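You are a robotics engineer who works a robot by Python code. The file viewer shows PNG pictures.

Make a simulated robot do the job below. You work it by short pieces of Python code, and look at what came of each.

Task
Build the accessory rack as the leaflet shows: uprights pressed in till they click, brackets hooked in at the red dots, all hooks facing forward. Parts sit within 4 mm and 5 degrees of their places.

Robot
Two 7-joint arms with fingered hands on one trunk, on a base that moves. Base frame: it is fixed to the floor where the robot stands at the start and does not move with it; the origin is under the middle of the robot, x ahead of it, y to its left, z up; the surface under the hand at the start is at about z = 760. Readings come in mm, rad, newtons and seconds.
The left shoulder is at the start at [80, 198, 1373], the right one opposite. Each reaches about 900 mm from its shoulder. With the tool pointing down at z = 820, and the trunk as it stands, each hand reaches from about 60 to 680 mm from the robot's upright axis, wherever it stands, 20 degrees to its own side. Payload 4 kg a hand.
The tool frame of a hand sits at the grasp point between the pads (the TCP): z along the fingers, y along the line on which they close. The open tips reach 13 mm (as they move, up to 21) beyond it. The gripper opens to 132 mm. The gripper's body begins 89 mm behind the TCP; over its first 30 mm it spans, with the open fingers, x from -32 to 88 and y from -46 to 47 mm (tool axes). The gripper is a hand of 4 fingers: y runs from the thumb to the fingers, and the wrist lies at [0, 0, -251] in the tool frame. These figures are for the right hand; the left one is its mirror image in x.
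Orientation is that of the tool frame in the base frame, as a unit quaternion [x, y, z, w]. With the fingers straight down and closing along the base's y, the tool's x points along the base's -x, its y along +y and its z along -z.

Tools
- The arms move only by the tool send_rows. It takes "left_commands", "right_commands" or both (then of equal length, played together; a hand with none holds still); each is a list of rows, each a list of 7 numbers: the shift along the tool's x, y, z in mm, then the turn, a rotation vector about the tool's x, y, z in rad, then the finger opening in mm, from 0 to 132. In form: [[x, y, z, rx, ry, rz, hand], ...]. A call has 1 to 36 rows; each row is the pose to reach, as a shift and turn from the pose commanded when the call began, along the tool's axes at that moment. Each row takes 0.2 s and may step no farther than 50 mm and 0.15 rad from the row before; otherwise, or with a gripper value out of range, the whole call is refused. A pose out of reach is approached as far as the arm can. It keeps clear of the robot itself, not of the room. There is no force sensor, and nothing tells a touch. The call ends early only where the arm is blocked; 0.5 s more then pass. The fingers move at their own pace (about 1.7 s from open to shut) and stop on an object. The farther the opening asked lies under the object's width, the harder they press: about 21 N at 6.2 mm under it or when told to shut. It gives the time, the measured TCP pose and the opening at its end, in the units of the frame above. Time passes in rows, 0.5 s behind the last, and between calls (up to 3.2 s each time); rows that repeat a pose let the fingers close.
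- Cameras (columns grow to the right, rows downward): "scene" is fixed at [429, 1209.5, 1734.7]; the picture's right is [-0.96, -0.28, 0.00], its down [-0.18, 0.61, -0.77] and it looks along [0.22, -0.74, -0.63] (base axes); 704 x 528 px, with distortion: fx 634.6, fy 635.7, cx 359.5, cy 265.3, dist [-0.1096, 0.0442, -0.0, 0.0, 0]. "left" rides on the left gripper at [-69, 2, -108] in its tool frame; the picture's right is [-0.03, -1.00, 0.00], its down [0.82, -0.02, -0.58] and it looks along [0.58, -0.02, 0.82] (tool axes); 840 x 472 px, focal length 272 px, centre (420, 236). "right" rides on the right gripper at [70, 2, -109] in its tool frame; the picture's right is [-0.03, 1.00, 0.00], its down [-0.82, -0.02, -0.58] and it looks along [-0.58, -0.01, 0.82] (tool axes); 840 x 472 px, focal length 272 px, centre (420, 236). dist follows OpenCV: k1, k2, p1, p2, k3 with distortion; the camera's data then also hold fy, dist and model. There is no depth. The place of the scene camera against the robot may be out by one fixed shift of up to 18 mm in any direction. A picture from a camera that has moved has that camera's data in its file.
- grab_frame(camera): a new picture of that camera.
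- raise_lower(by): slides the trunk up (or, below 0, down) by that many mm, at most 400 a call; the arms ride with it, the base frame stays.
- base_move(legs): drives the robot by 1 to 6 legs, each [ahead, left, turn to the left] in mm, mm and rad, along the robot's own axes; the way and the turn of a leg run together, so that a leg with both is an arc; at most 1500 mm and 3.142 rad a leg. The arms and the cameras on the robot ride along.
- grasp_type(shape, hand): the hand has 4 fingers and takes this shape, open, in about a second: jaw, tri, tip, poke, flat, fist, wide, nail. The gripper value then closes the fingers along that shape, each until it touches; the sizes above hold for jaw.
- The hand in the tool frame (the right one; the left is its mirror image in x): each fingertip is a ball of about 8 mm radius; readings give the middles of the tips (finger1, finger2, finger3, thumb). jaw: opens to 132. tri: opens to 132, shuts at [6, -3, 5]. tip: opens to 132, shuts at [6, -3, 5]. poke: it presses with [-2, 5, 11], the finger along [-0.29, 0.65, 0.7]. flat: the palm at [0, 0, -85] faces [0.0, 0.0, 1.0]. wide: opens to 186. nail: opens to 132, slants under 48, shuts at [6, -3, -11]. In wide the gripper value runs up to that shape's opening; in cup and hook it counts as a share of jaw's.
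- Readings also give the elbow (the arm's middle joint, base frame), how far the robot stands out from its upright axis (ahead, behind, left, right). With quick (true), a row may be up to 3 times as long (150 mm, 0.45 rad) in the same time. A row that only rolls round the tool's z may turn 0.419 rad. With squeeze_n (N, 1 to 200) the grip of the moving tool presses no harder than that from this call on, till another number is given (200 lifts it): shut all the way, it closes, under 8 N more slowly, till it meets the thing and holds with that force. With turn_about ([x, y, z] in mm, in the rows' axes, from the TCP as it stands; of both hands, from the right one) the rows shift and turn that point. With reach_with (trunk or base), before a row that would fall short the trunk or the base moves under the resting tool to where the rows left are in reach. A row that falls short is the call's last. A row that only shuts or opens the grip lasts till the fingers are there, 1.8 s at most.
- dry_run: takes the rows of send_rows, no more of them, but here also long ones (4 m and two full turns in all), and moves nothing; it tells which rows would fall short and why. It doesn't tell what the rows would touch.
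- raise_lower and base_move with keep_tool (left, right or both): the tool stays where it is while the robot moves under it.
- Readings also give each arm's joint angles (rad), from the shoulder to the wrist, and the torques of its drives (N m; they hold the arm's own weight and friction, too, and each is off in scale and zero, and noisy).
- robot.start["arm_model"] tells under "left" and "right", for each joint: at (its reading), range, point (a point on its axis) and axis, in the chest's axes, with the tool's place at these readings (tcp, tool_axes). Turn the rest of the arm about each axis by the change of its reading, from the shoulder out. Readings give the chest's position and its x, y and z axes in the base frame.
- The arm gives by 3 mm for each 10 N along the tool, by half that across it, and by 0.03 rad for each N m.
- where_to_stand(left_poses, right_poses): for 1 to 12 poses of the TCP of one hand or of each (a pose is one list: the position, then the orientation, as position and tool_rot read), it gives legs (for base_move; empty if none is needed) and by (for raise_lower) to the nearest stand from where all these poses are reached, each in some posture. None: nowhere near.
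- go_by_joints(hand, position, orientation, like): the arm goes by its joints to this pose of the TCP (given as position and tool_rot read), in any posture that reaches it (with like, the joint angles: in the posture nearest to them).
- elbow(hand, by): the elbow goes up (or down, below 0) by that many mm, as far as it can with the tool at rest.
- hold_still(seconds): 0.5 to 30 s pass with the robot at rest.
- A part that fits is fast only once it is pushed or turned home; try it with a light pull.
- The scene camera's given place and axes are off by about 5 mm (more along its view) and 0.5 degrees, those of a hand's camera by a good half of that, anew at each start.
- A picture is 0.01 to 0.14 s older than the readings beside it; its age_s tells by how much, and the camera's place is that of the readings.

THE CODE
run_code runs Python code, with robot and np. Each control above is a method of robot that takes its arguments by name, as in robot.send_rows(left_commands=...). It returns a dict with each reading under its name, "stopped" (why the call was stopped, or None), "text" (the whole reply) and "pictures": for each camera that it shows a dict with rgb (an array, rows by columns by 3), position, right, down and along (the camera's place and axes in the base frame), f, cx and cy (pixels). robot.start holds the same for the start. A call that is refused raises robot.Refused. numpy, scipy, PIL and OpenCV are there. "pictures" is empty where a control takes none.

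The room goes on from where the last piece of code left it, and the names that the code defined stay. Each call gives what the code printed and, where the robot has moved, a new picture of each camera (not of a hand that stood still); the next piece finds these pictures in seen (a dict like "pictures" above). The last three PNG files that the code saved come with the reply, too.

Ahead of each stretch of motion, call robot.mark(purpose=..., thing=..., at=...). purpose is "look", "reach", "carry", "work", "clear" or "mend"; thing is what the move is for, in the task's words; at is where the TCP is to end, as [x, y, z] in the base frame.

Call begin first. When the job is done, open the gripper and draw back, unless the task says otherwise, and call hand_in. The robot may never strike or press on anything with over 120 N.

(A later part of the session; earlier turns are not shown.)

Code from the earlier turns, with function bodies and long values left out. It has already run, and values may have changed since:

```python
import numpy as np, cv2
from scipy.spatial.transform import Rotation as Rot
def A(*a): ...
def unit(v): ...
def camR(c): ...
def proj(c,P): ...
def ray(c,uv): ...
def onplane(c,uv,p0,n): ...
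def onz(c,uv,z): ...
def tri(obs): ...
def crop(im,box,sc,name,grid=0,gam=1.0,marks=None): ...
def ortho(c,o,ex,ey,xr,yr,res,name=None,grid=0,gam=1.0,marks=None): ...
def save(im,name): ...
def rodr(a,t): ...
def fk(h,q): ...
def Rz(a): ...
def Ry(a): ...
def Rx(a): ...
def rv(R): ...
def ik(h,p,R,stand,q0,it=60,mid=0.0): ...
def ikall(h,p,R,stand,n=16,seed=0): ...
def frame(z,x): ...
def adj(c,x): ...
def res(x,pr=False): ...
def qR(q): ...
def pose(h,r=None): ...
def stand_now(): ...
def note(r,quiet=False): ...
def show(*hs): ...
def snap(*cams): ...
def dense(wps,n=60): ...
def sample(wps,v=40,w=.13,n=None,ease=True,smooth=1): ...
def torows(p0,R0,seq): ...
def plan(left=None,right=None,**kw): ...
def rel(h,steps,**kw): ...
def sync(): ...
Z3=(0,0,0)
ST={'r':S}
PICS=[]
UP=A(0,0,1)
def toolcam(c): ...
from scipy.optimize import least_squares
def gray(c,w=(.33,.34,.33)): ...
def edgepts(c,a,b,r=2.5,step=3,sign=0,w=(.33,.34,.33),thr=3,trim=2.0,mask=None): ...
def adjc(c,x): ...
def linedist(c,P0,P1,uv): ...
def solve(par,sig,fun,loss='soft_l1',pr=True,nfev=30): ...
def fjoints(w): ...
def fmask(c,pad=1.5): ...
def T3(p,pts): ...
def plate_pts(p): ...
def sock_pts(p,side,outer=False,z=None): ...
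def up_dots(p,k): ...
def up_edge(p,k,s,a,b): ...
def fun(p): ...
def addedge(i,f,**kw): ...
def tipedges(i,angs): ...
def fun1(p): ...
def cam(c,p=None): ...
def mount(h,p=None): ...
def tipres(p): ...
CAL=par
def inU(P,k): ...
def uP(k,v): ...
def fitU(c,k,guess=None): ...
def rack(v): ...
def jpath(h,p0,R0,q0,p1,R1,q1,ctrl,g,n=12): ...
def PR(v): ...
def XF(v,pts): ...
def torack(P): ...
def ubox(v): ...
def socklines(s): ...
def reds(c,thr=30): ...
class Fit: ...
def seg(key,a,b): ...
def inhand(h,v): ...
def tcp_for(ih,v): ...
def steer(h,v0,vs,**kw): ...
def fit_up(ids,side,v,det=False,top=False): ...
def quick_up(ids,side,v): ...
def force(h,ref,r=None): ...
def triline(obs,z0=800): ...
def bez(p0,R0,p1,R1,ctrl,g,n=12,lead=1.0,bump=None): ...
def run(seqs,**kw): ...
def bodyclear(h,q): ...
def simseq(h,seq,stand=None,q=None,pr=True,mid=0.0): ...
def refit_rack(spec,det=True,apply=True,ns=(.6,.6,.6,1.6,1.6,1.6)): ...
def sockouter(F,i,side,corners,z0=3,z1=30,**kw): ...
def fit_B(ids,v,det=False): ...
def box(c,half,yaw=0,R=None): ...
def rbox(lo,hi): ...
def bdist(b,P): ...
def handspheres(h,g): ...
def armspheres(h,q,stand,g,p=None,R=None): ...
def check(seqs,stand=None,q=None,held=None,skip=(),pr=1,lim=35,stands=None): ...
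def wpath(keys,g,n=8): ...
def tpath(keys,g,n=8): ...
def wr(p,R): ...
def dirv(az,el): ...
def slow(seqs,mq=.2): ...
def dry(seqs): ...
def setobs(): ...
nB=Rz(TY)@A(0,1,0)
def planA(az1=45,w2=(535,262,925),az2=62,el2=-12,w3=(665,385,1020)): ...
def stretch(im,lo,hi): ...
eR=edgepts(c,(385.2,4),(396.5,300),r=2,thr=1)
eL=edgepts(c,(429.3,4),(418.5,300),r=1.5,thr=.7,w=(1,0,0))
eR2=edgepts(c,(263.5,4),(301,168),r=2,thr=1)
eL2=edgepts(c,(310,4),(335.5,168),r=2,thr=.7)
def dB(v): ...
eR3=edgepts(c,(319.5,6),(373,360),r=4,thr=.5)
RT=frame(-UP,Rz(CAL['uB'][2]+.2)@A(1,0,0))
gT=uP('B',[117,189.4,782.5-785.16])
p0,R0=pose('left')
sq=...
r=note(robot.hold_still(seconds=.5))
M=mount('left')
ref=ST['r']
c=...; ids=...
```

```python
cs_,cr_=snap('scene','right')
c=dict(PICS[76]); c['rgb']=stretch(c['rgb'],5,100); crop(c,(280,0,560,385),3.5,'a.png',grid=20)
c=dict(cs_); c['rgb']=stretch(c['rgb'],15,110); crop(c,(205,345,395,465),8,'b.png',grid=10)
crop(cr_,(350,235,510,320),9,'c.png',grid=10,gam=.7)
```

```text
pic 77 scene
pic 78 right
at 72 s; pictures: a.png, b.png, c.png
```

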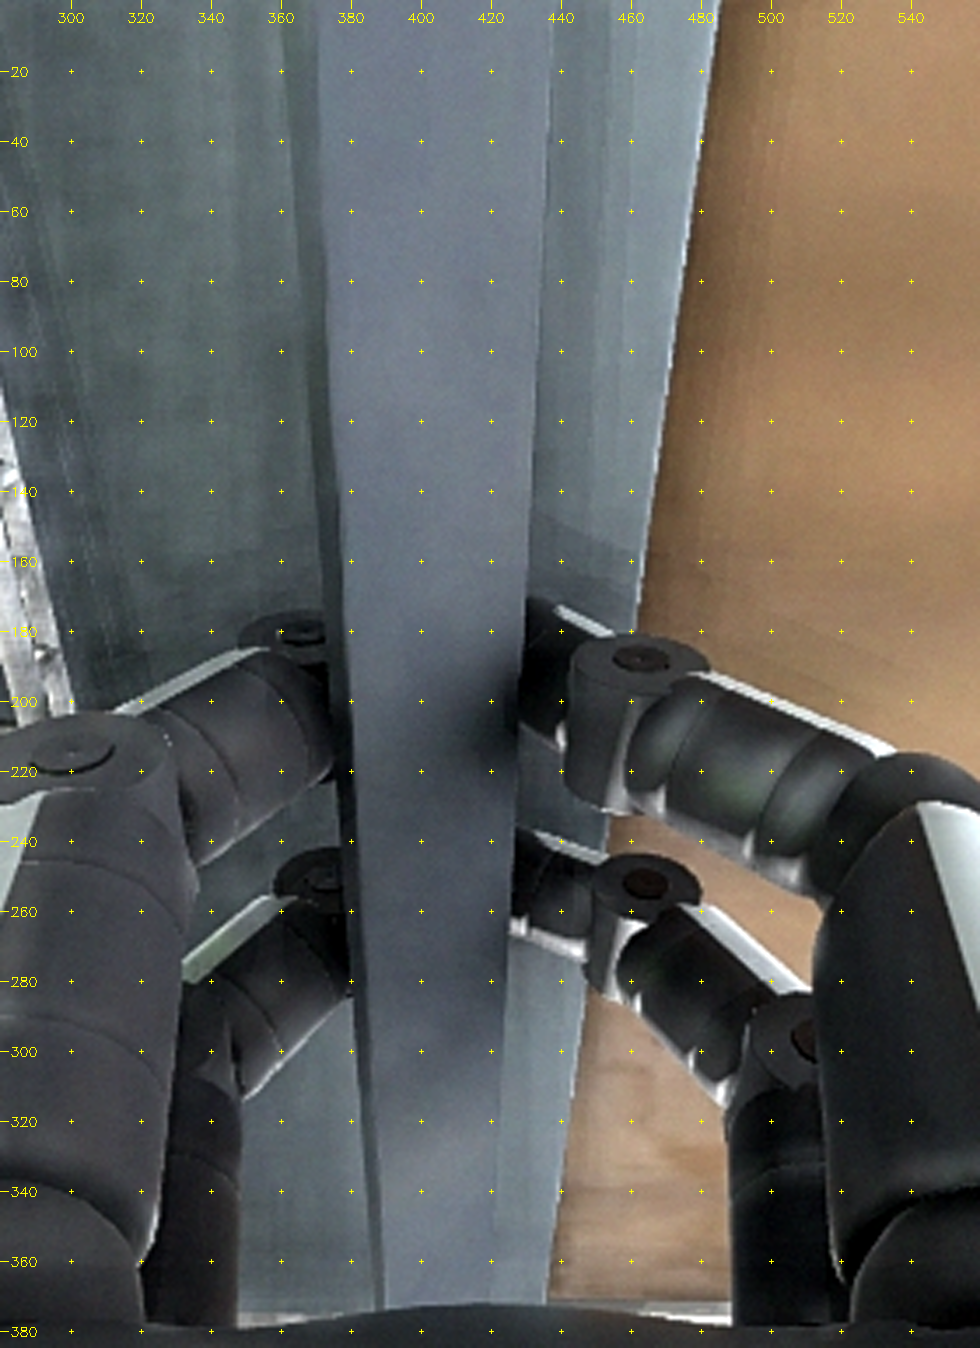

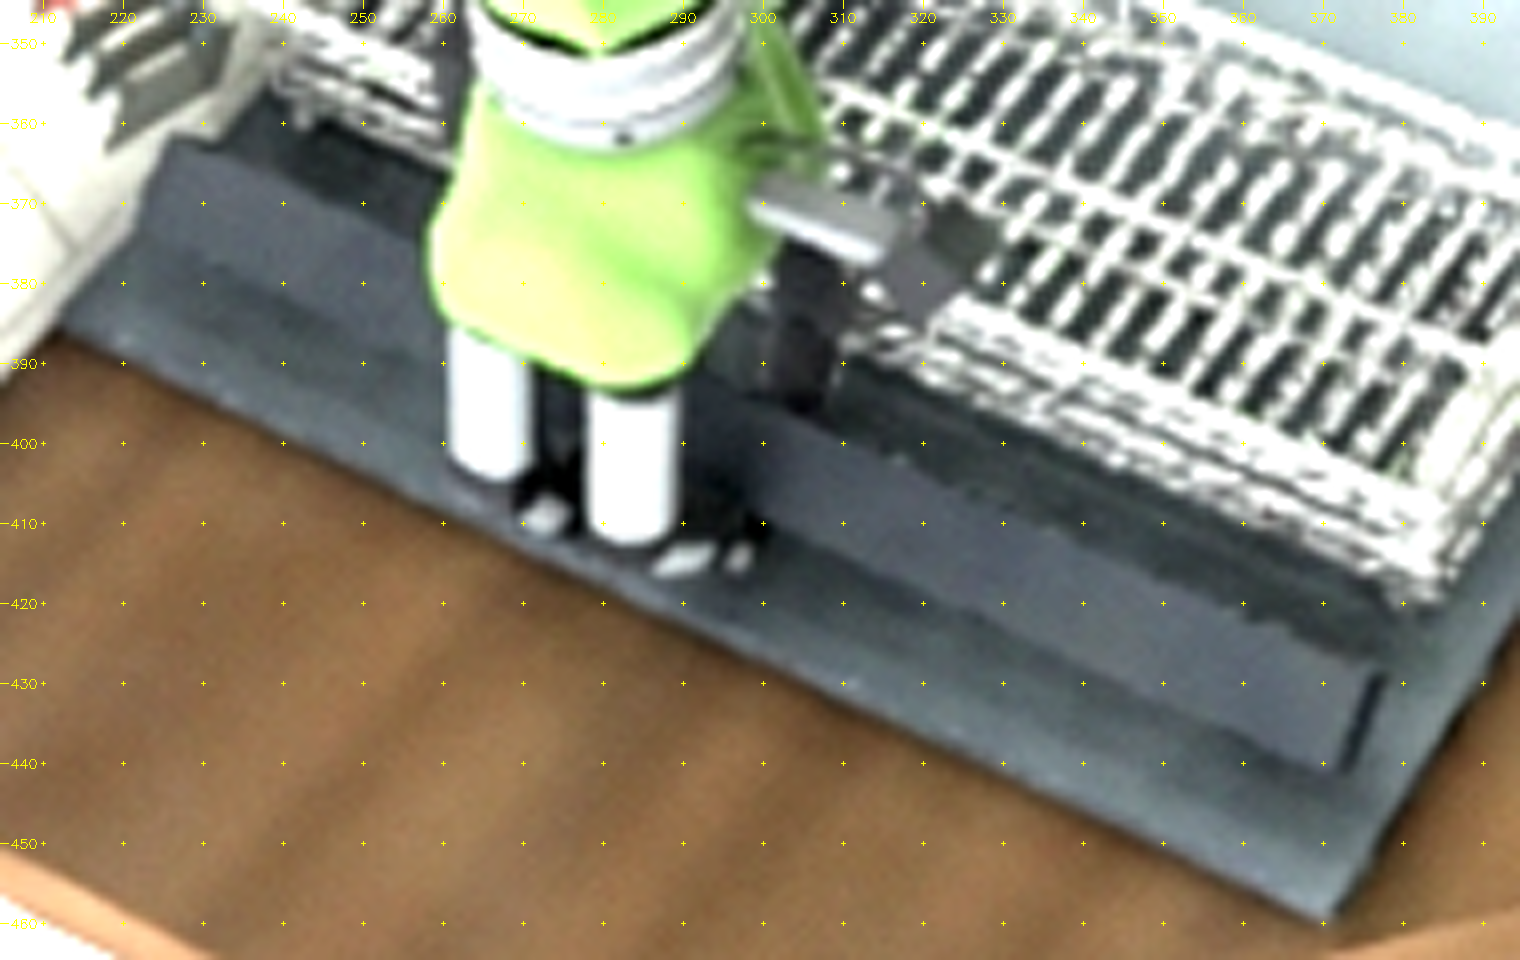

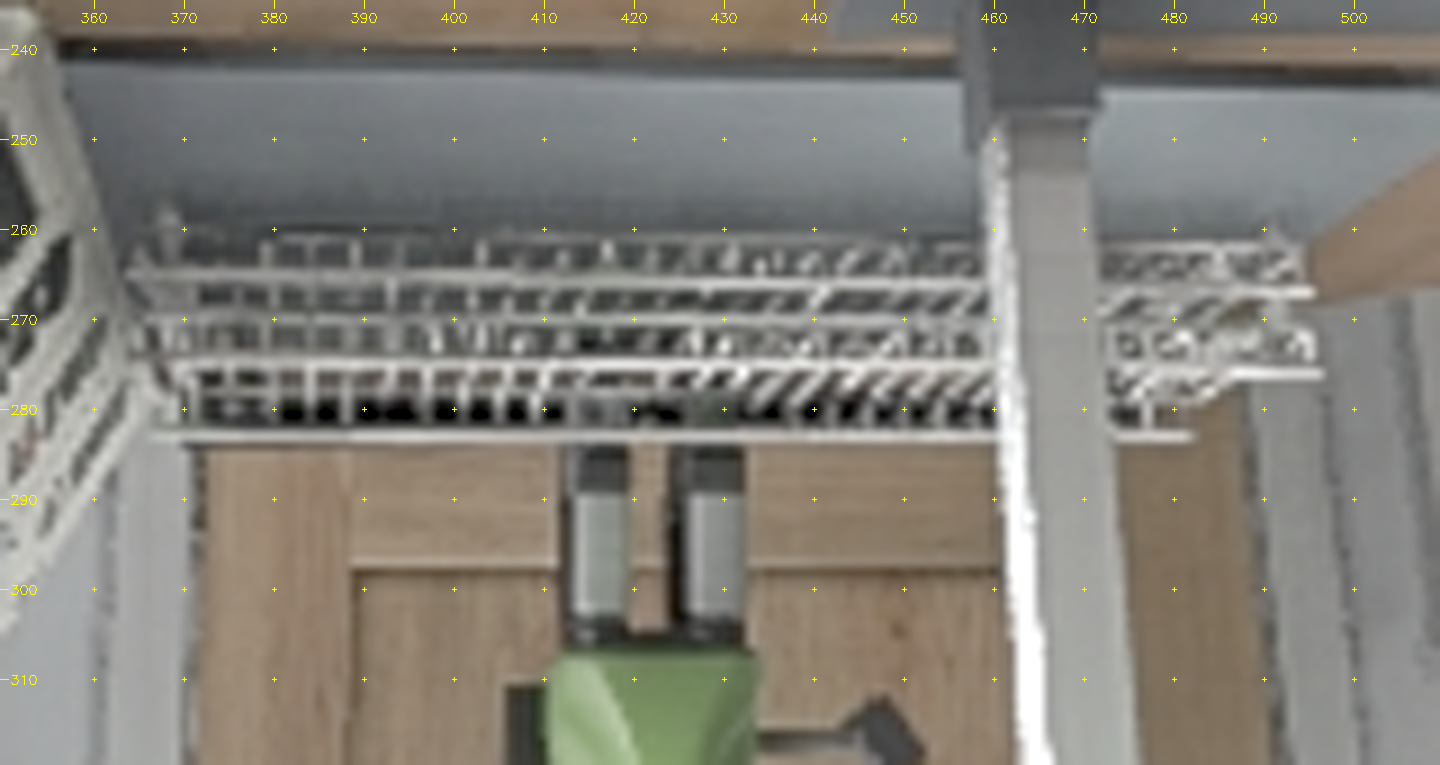

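```python
# bar frame: origin middle of top face, y along its length (rack axes), z up
def BF(v,pts): 
    t,R=PR(v); return uP('B',np.array(pts,float)@R.T+t)
F=Fit([76,77],dict(o=A(112,184,6,-45,0,0)),dict(o=A(10,10,10,20,3,3)))
for uv,P in(((376.3,429),(-165.5,-12.5,0)),((372.5,441),(-165.5,12.5,0)),((225,362),(165.5,-12.5,0)),((221.5,372.5),(165.5,12.5,0))): F.pt(77,lambda p,P=P:BF(p['o'],P),uv,.8)
for a,b,P in(((371,3),(389.3,368),(-12.5,0)),((437,3),(421.5,368),(12.5,0)),((361.5,10),(386.3,368),(-12.5,-4))):
    F.E.append((76,lambda p,P=P:tuple(BF(p['o'],[[-100,*P],[100,*P]])),np.linspace(a,b,5),.5 if P[1]==0 else 2))
p=F.solve(det=True)
print('TCP',inU(pose('left')[0],'B'),'cap corner',inU(BF(p['o'],[[-150,12.5,-13.4],[150,12.5,-13.4],[0,12.5,0],[0,-12.5,0],[0,0,-3]]),'B'))
```

```text
o [107.16 183.91  10.58 -41.12  -2.26  -0.38] +- [1.29 0.68 2.06 1.67 0.49 0.2 ]
   n 23 median|r| 0.58 >3: 1
  E [(76, 5, 0.29), (76, 5, -0.1), (76, 5, 1.06)]
  P [(77, [0.3, -0.2]), (77, [-1.0, 0.9]), (77, [1.2, -1.8]), (77, [-0.1, -0.4])]
  n {76: [0.1, -0.1, 0.1, -0.3, -0.3, 0.4], 77: [0.0, -0.0, 0.0, -0.0, -0.0, -0.0]}
TCP [117.5  191.64  -4.76] cap corner [[-42.03 183.4  -13.48]
 [257.74 185.65  -1.97]
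 [107.4  193.33   2.36]
 [106.91 174.5   18.79]
 [107.26 181.94   8.32]]
at 72 s; pictures: none, as the robot has not moved
```

```python
robot.mark(purpose='mend',thing='top bar (set it back level)',at=gT.round().tolist())
sync(); p0,R0=pose('left'); piv=uP('B',[110,183,6]); ax=Rz(CAL['uB'][2])@A(1,0,0)
def about(p,piv,ax,deg): return piv+rodr(unit(ax),np.radians(deg))@(p-piv)-p
st=[(about(p0,piv,ax,a)+[0,0,dz],ax*a,g) for a,dz,g in((5,0,0),(10,-1,0),(13,-1.5,0),(13,-1,7),(13,0,11),(13,1,15),(13,1.5,19),(12,1.5,23),(11,1.5,27),(10,1.5,31),(8,1.5,35),(6,2,39),(3,3,43))]
rel('left',st); ids=[c['id'] for c in snap('scene','left','right')]; print(ST['r']['left_fingertips'],inU(pose('left')[0],'B'))
c=dict(PICS[ids[1]]); c['rgb']=stretch(c['rgb'],5,100); crop(c,(280,0,560,385),3.5,'a.png',grid=20)
c=dict(PICS[ids[0]]); c['rgb']=stretch(c['rgb'],15,110); crop(c,(205,345,395,465),8,'b.png',grid=10)
```

```text
left p [777.4 538.8 785.7] err [0.49 0.36 1.83] rot deg [ 0.1  -0.15 -0.48] w 45.2
pic 79 scene
pic 80 left
pic 81 right
[[-18.4, 36.9, 5.2], [18.5, 32.9, 5.0], [18.1, -28.2, 6.5], [-17.5, -28.7, 5.7]] [117.9  192.64   0.54]
at 76 s; pictures: scene, left, a.png, b.png
```

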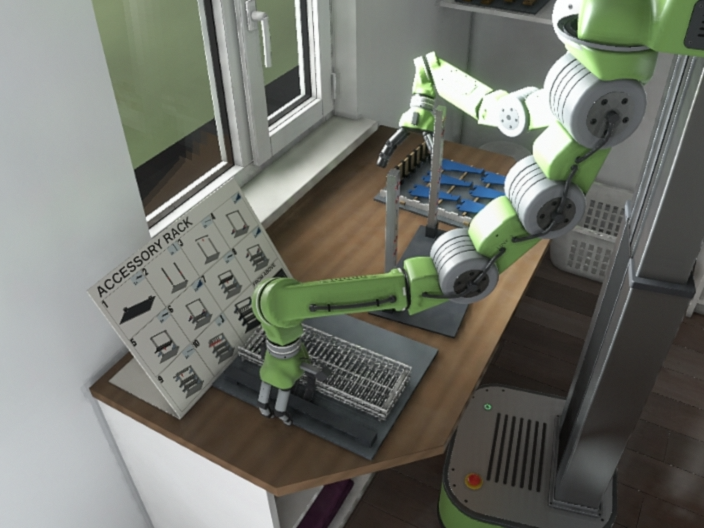

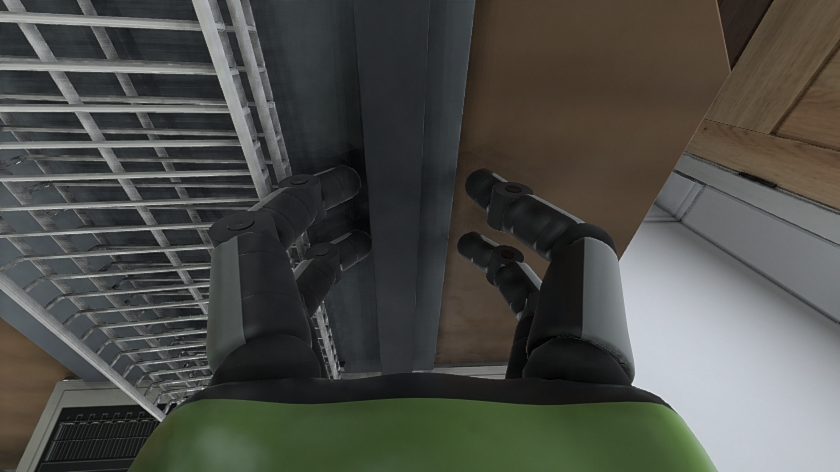

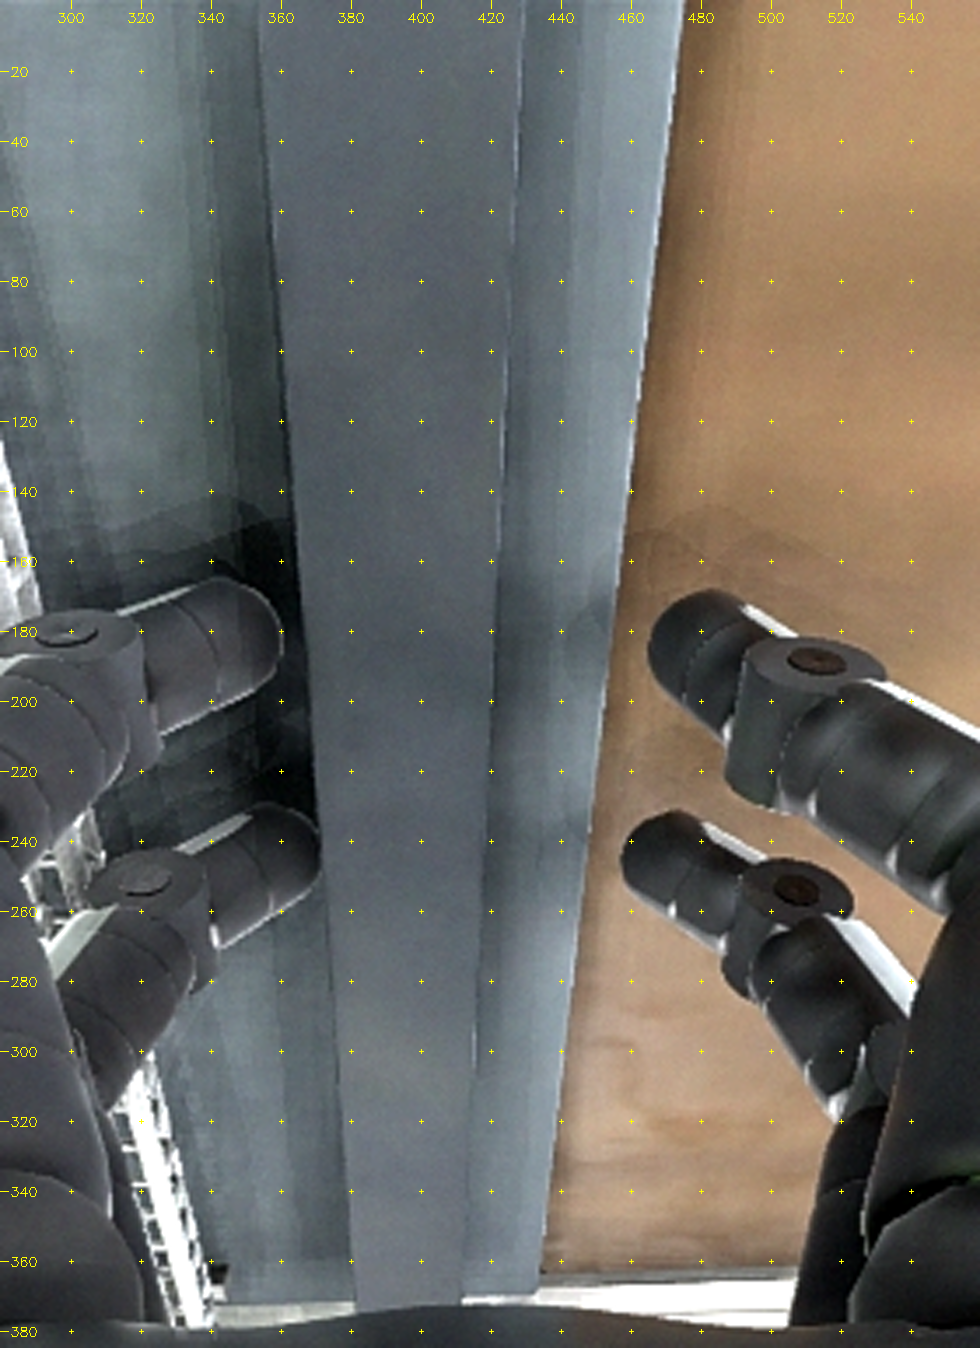

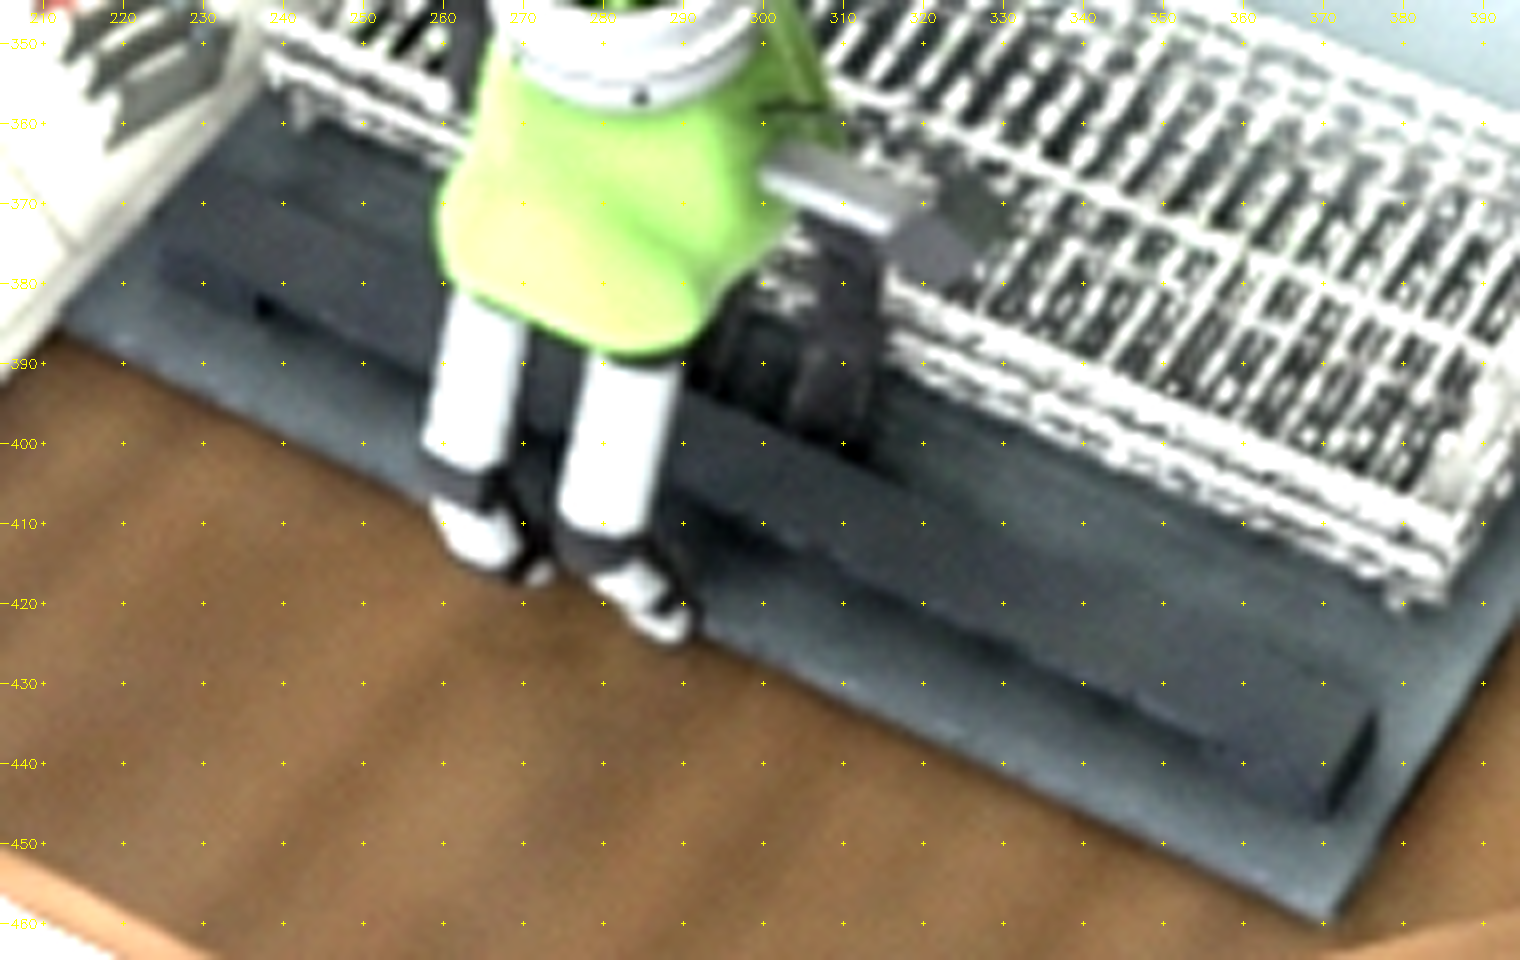

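```python
F=Fit([64,67,70,75,80],dict(o=A(112,189.4,-5,0,0,.2),o2=A(108,181,-5,0,0,-.3),bw=12.5,bt=4.),dict(o=A(.01,3,3,.01,.01,1),o2=A(.01,6,3,.01,.01,2),bw=1,bt=2))
F.X.append(lambda p:(p['o'][2]-p['o2'][2])/.01)
def be(k,s,low=False,a=-100,b=160): return lambda p: tuple(BF(p[k],[[a,s*p['bw'],-p['bt']*low],[b,s*p['bw'],-p['bt']*low]]))
F.E+=[(64,be('o',-1),eR,.3),(64,be('o',1),eL,.4),(67,be('o',-1),eR2,.3),(67,be('o',1,1),eL2,.4),(70,be('o',-1),eR3,.3)]
c=PICS[75]; F.E+=[(75,be('o',-1),edgepts(c,(399.5,5),(399.5,365),r=2.5,thr=.4),.3),(75,be('o',1),edgepts(c,(470,5),(428.5,365),r=2.5,thr=.4),.4)]
c=PICS[80]; F.E+=[(80,be('o2',-1),edgepts(c,(353.5,5),(381,365),r=2.5,thr=.4),.3),(80,be('o2',1),edgepts(c,(429,5),(411.7,365),r=2.5,thr=.4),.4)]
p=F.solve(det=True)
for i in(75,80):
    c=cam(i,p); M=mount('left'); R=camR(c).T@camR(M); t=c['position']-R@M['position']; print(i,'TCP from picture',inU(t,'B'),'reading',inU(PICS[i]['read']['left_position'],'B'),np.degrees(rv(R@RT.T)))
print('near end',inU(onz(cam(79),[(376.5,432.3)],780.2),'B'),inU(onz(cam(79),[(370.3,447)],767),'B'),'old',inU(onz(cam(60),[(374.3,435.7)],780.2),'B'),inU(onz(cam(60),[(368.7,451)],767),'B'),'old far',inU(onz(cam(73),[(414,369.3)],780.2),'B'),inU(onz(cam(64),[(407.5,307.2)],780.2),'B'))
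print('rim',inU(onz(cam(80),[(205,0),(265,190)],809.5),'B'))
```

```text
o [112.   189.65  -3.79   0.     0.    -0.09] +- [0.01 0.39 1.31 0.01 0.01 0.06]
   o2 [108.   179.05  -3.79  -0.     0.    -1.04] +- [0.01 0.64 1.31 0.01 0.01 0.11]
   bw 12.56 +- 0.13
   bt 3.76 +- 0.64
   n 358 median|r| 0.25 >3: 2
  E [(64, 40, -0.08), (64, 39, 0.12), (67, 40, -0.02), (67, 40, -0.01), (70, 39, -0.06), (75, 40, -0.01), (75, 39, 0.22), (80, 40, 0.03), (80, 40, -0.0)]
  P []
  n {64: [0.3, 0.1, -0.2, 0.3, 1.2, -2.5], 67: [-0.0, 0.0, -0.0, 0.5, 0.8, -1.0], 70: [-0.2, 0.0, -0.1, 0.9, 2.0, -2.4], 75: [-0.1, -0.1, 0.2, 0.3, -4.0, 5.8], 80: [0.0, -0.1, 0.1, 0.2, -0.0, 0.0]}
75 TCP from picture [117.03 187.8    7.86] reading [117.04 188.89   9.24] [-0.17  0.37  0.52]
80 TCP from picture [117.59 191.3    0.32] reading [117.9  192.64   0.54] [ 2.81 -0.58 -0.32]
near end [[-56.18 168.93  -4.96]] [[-56.63 194.07 -18.16]] old [[-56.04 177.38  -4.96]] [[-58.01 202.95 -18.16]] old far [[281.87 188.2   -4.96]] [[277.06 189.87  -4.96]]
rim [[ 38.23 135.91  24.34]
 [ 88.91 135.03  24.34]]
at 76 s; pictures: none, as the robot has not moved
```

```python
robot.mark(purpose='mend',thing='top bar (grip anew)',at=uP('B',[113,185,-.6]).round().tolist())
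d=dB(A(113,185,-.7)-A(117.7,191.6,.4)); w=-np.degrees(rv(pose('left')[1]@frame(-UP,Rz(CAL['uB'][2]-1.0)@A(1,0,0)).T)); print(d,w)
ref=ST['r']
rel('left',[(d*.4,w*.4,39.5),(d*.8,w*.8,36),(d,w,32.5)]+[(d,w,g) for g in(29,25,21)])
print(ST['r']['left_fingertips'],force('left',ref),inU(pose('left')[0],'B')); ids=[c['id'] for c in snap('scene','left','right')]
c=dict(PICS[ids[1]]); c['rgb']=stretch(c['rgb'],5,100); crop(c,(280,0,560,385),3.5,'a.png',grid=20)
```

```text
[-5.94 -5.52 -1.1 ] [-2.94  0.56 -0.82]
left p [770.2 532.1 782.6] err [-0.78 -0.82 -0.17] rot deg [ 0.    0.07 -0.11] w 17.2
[[-18.2, 6.4, 0.2], [17.7, 6.8, 0.6], [18.2, -5.4, 0.6], [-17.6, -8.4, 0.5]] [-0.1 -0.   2.1  0.1  0.1 -0. ] [112.2  184.62  -2.56]
pic 82 scene
pic 83 left
pic 84 right
at 79 s; pictures: scene, left, a.png
```

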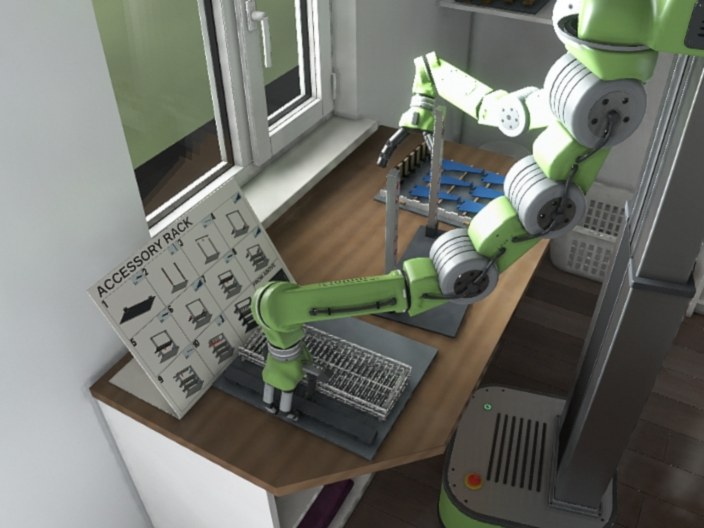

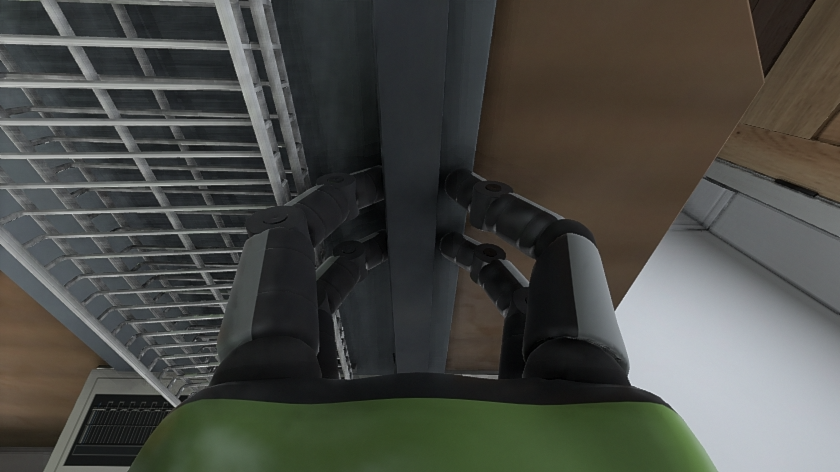

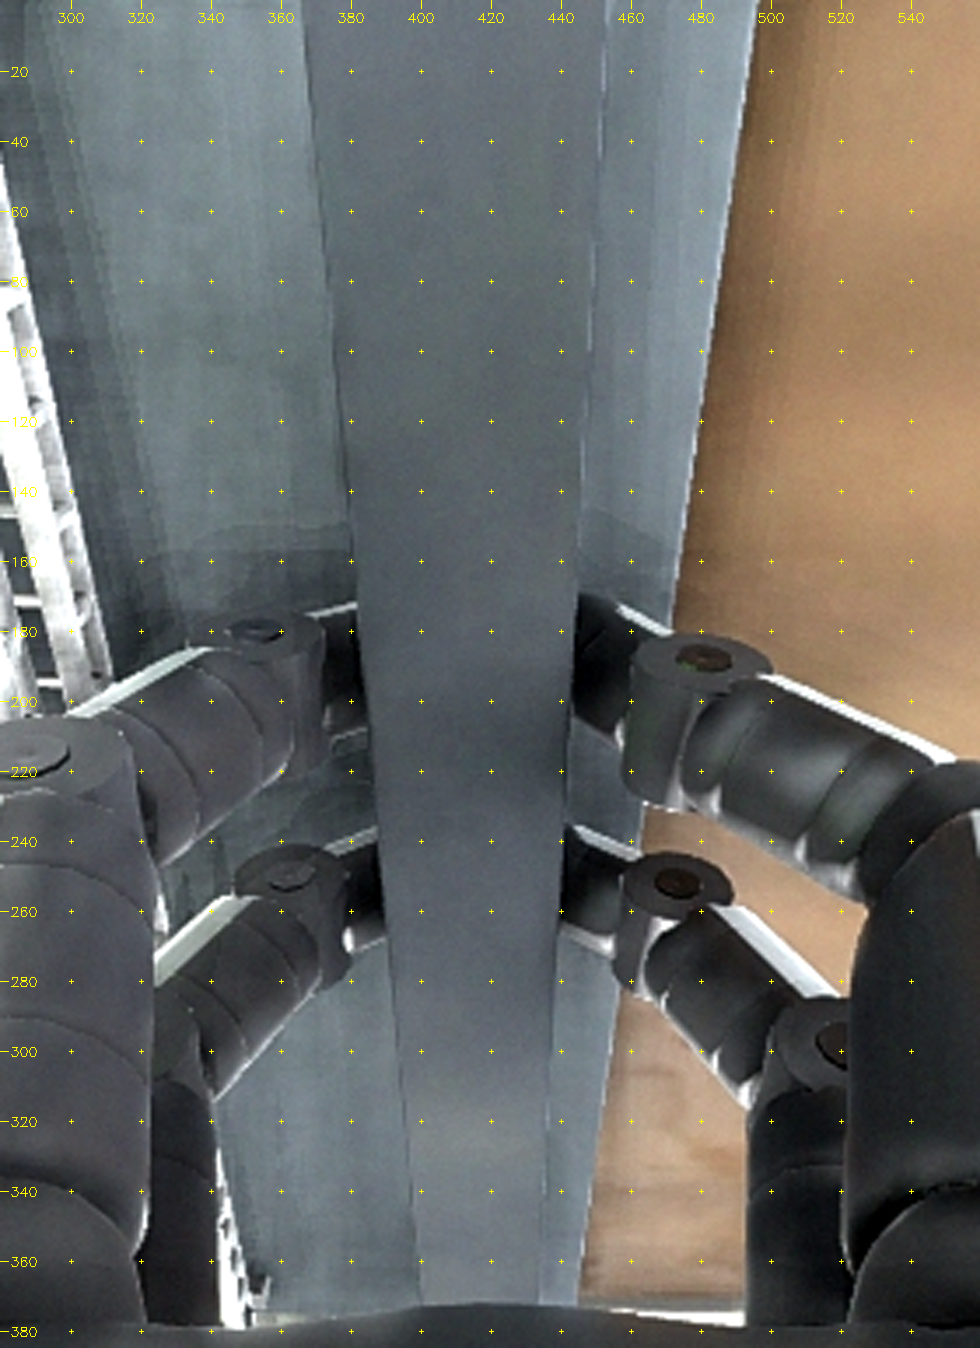

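```python
r=note(robot.hold_still(seconds=.5)); print(r['left_fingertips'],r['left_gripper_width'],inU(r['left_position'],'B'),force('left',ref))
ids=[c['id'] for c in snap('scene','left','right')]
c=dict(PICS[ids[1]]); c['rgb']=stretch(c['rgb'],5,100); crop(c,(280,0,560,385),3.5,'a.png',grid=20,marks=proj(mount('left'),r['left_fingertips']))
c=dict(PICS[ids[0]]); c['rgb']=stretch(c['rgb'],15,110); crop(c,(205,345,395,465),8,'b.png',grid=10)
```

```text
[[-18.0, 18.6, 5.6], [18.1, 18.9, 6.6], [18.0, -19.0, 6.2], [-17.8, -18.6, 5.6]] 19.7 [112.24 184.43  -2.16] [-0.3  1.1  0.8 -0.1 -0.  -0.1]
pic 85 scene
pic 86 left
pic 87 right
at 79 s; pictures: scene, a.png, b.png
```

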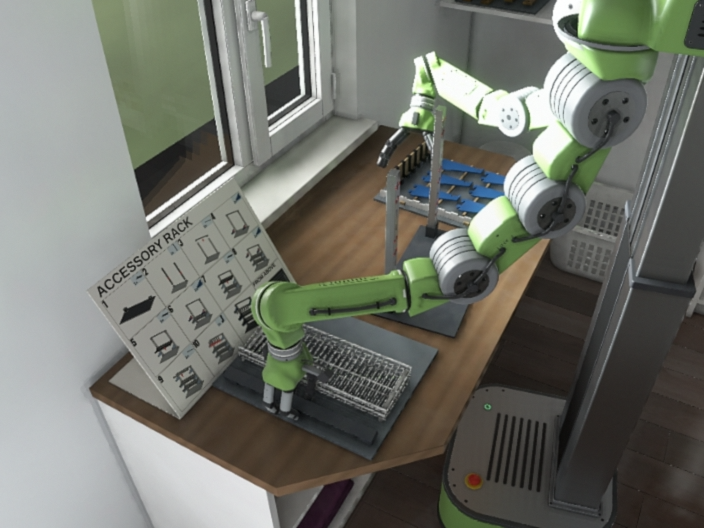

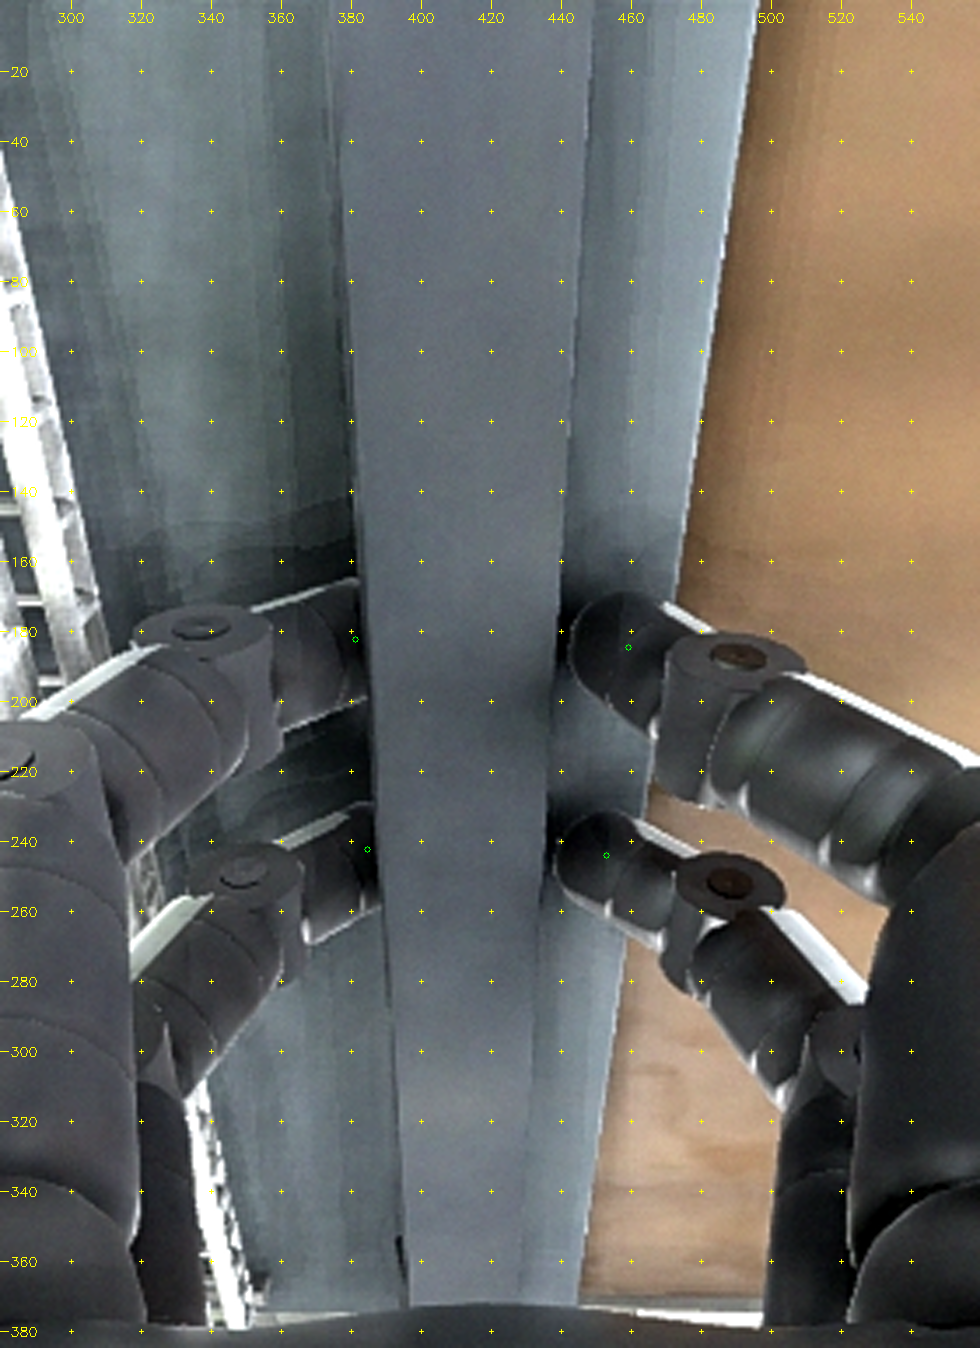

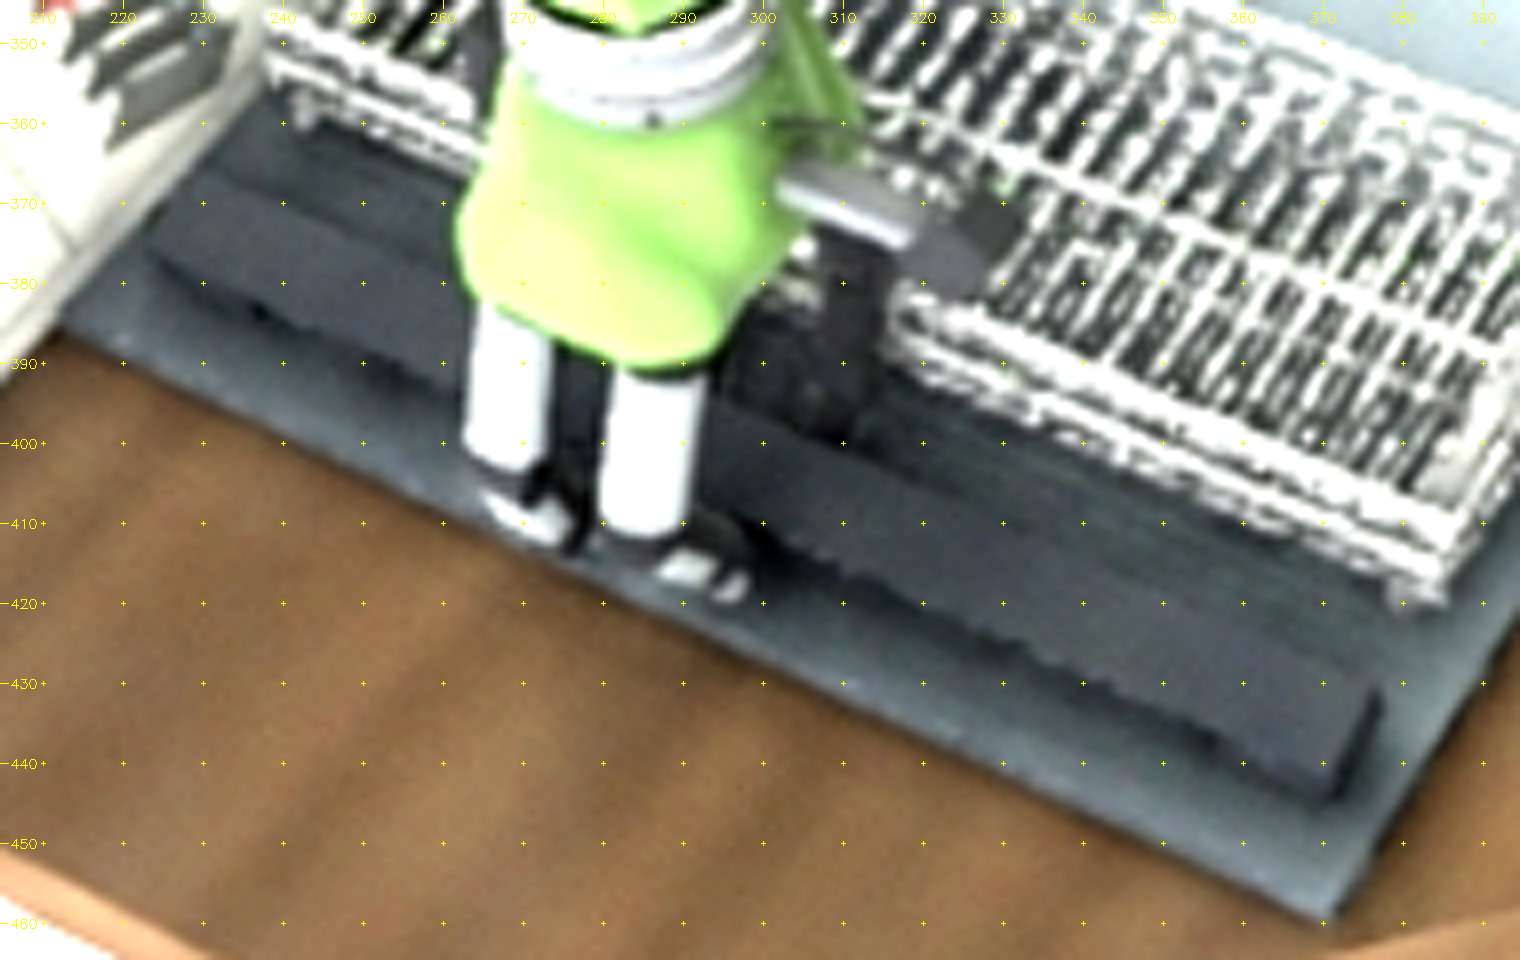

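```python
rel('left',[((0,0,.5),Z3,25),((0,0,1),Z3,29),(-nB*1+[0,0,2],Z3,33),(-nB*2+[0,0,2.5],Z3,36),(-nB*2+[0,0,2.5],Z3,36),(-nB*2+[0,0,2.5],Z3,36)])
r=ST['r']; print(r['left_fingertips'],inU(r['left_position'],'B')); ids=[c['id'] for c in snap('scene','left','right')]
def bar_in_tool(i,guess,det=True):
    c=PICS[i]; M=mount('left'); x=A(guess) # y at 0, yaw deg, z top, pitch
    def E(x,s): return A(-70,x[0]-70*np.tan(np.radians(x[1]))+s*12.56,x[2]-70*np.tan(np.radians(x[3]))),A(130,x[0]+130*np.tan(np.radians(x[1]))+s*12.56,x[2]+130*np.tan(np.radians(x[3])))
    for rr in(7,2):
        O=[]
        for s in(1,-1):
            a,b=proj(M,E(x,s)); t=lambda v:a+(b-a)*(v-a[1])/(b[1]-a[1])
            O.append(np.concatenate([edgepts(c,t(u),t(v),r=rr,thr=.35,step=4) for u,v in((4,150),(285,365))]))
        f=lambda x:np.r_[np.concatenate([linedist(M,*E(x,s),o) for s,o in zip((1,-1),O)])/.3,(x[3]-guess[3])/.2]
        s=least_squares(f,x,loss='cauchy'); x=s.x
    print('bar in tool: y %.2f yaw %.2f top z %.2f pitch %.2f'%tuple(x),'res',np.median(np.abs(s.fun)).round(2))
    d=dict(c); d['rgb']=stretch(c['rgb'],5,100); crop(d,(280,0,560,385),3.5,'a.png',grid=20,marks=[proj(M,E(x,s)) for s in(1,-1)]+list(proj(M,c['read']['left_fingertips'])))
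    return x
bar_in_tool(ids[1],(2,0,4,0))
```

```text
left p [771.8 530.8 786.3] err [ 1.23 -0.17  1.03] rot deg [ 0.    0.07 -0.11] w 34.9
[[-17.3, 26.5, 4.4], [18.3, 26.0, 4.9], [17.4, -25.5, 6.0], [-18.1, -25.5, 5.5]] [114.03 183.67   1.14]
pic 88 scene
pic 89 left
pic 90 right
bar in tool: y 2.90 yaw 0.79 top z -3.08 pitch 5.75 res 2.01
at 81 s; pictures: scene, left, a.png
```

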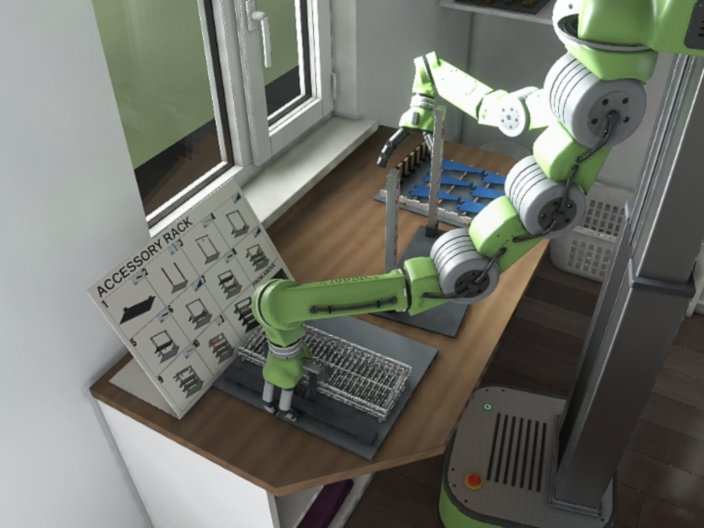

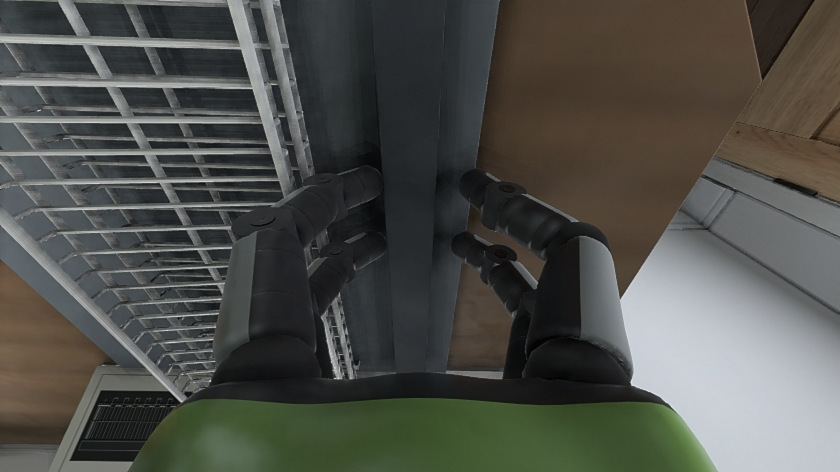

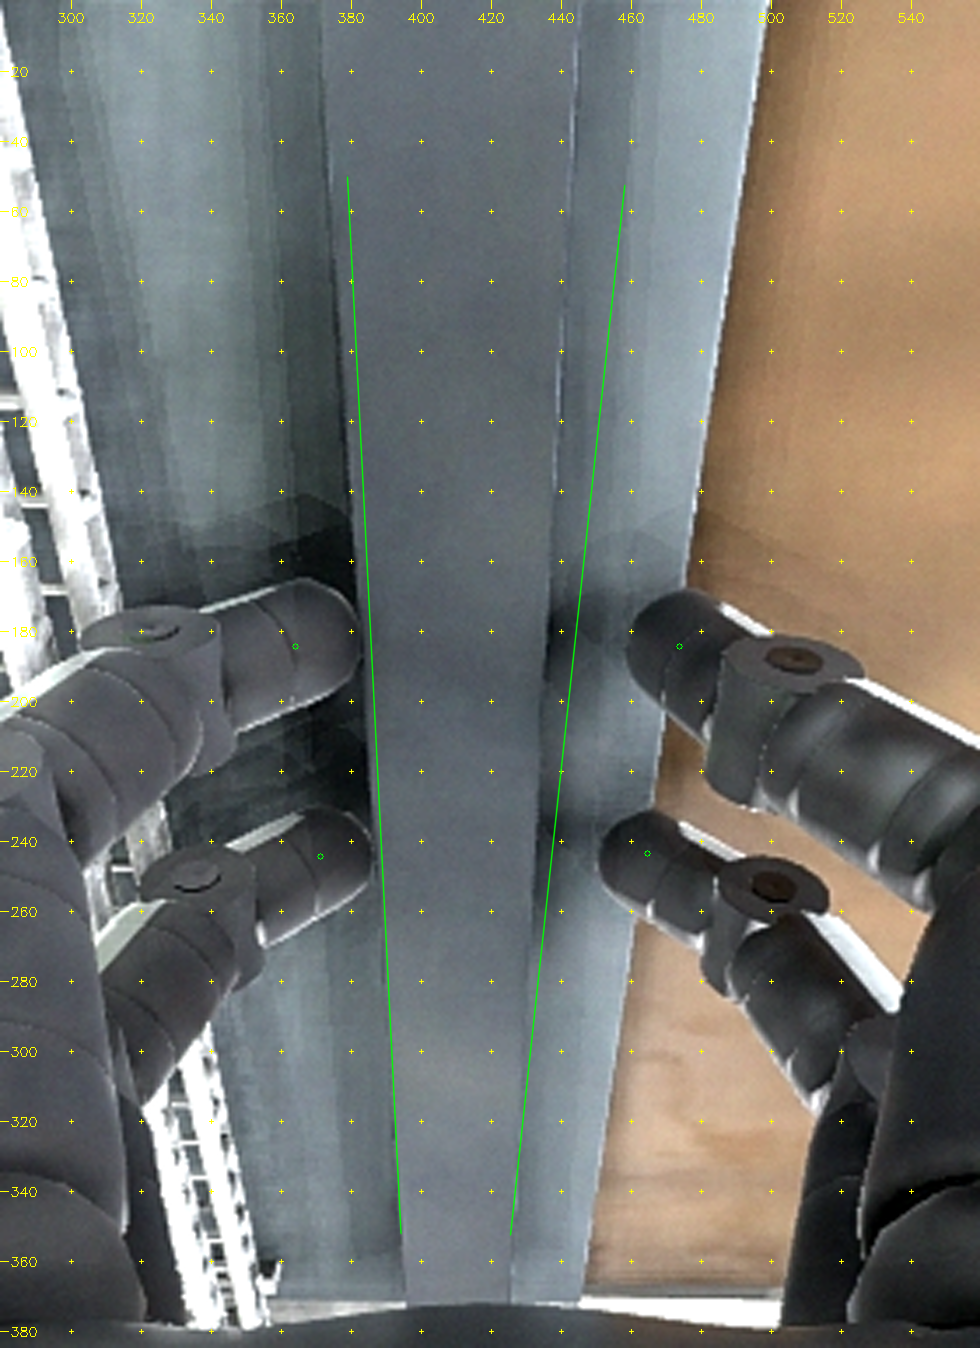

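```python
y0=183.7
st=[(nB*(y-y0)+[0,0,z],Z3,g) for y,z,g in((186,0,45),(189,0,55),(192.5,0,66),(192.5,0,66),(196,0,66),(200,0,66),(204,0,66),(207.5,0,66),(207.5,0,66),(203,0,66),(199,0,60),(195,0,53),(191,0,46),(188,0,41),(187,0,37),(187,0,37))]
rel('left',st)
r=ST['r']; print(r['left_fingertips'],inU(r['left_position'],'B')); ids=[c['id'] for c in snap('scene','left','right')]
x=bar_in_tool(ids[1],(0,0,4,0))
```

```text
left p [770.9 535.9 786.3] err [-0.34  1.7   1.03] rot deg [ 0.    0.07 -0.11] w 36.6
[[-17.3, 26.5, 4.4], [18.3, 26.0, 4.9], [18.4, -25.9, 4.4], [-18.1, -25.5, 5.5]] [112.12 188.49   1.14]
pic 91 scene
pic 92 left
pic 93 right
bar in tool: y -0.40 yaw -0.47 top z 5.89 pitch 0.10 res 0.73
at 85 s; pictures: scene, left, a.png
```

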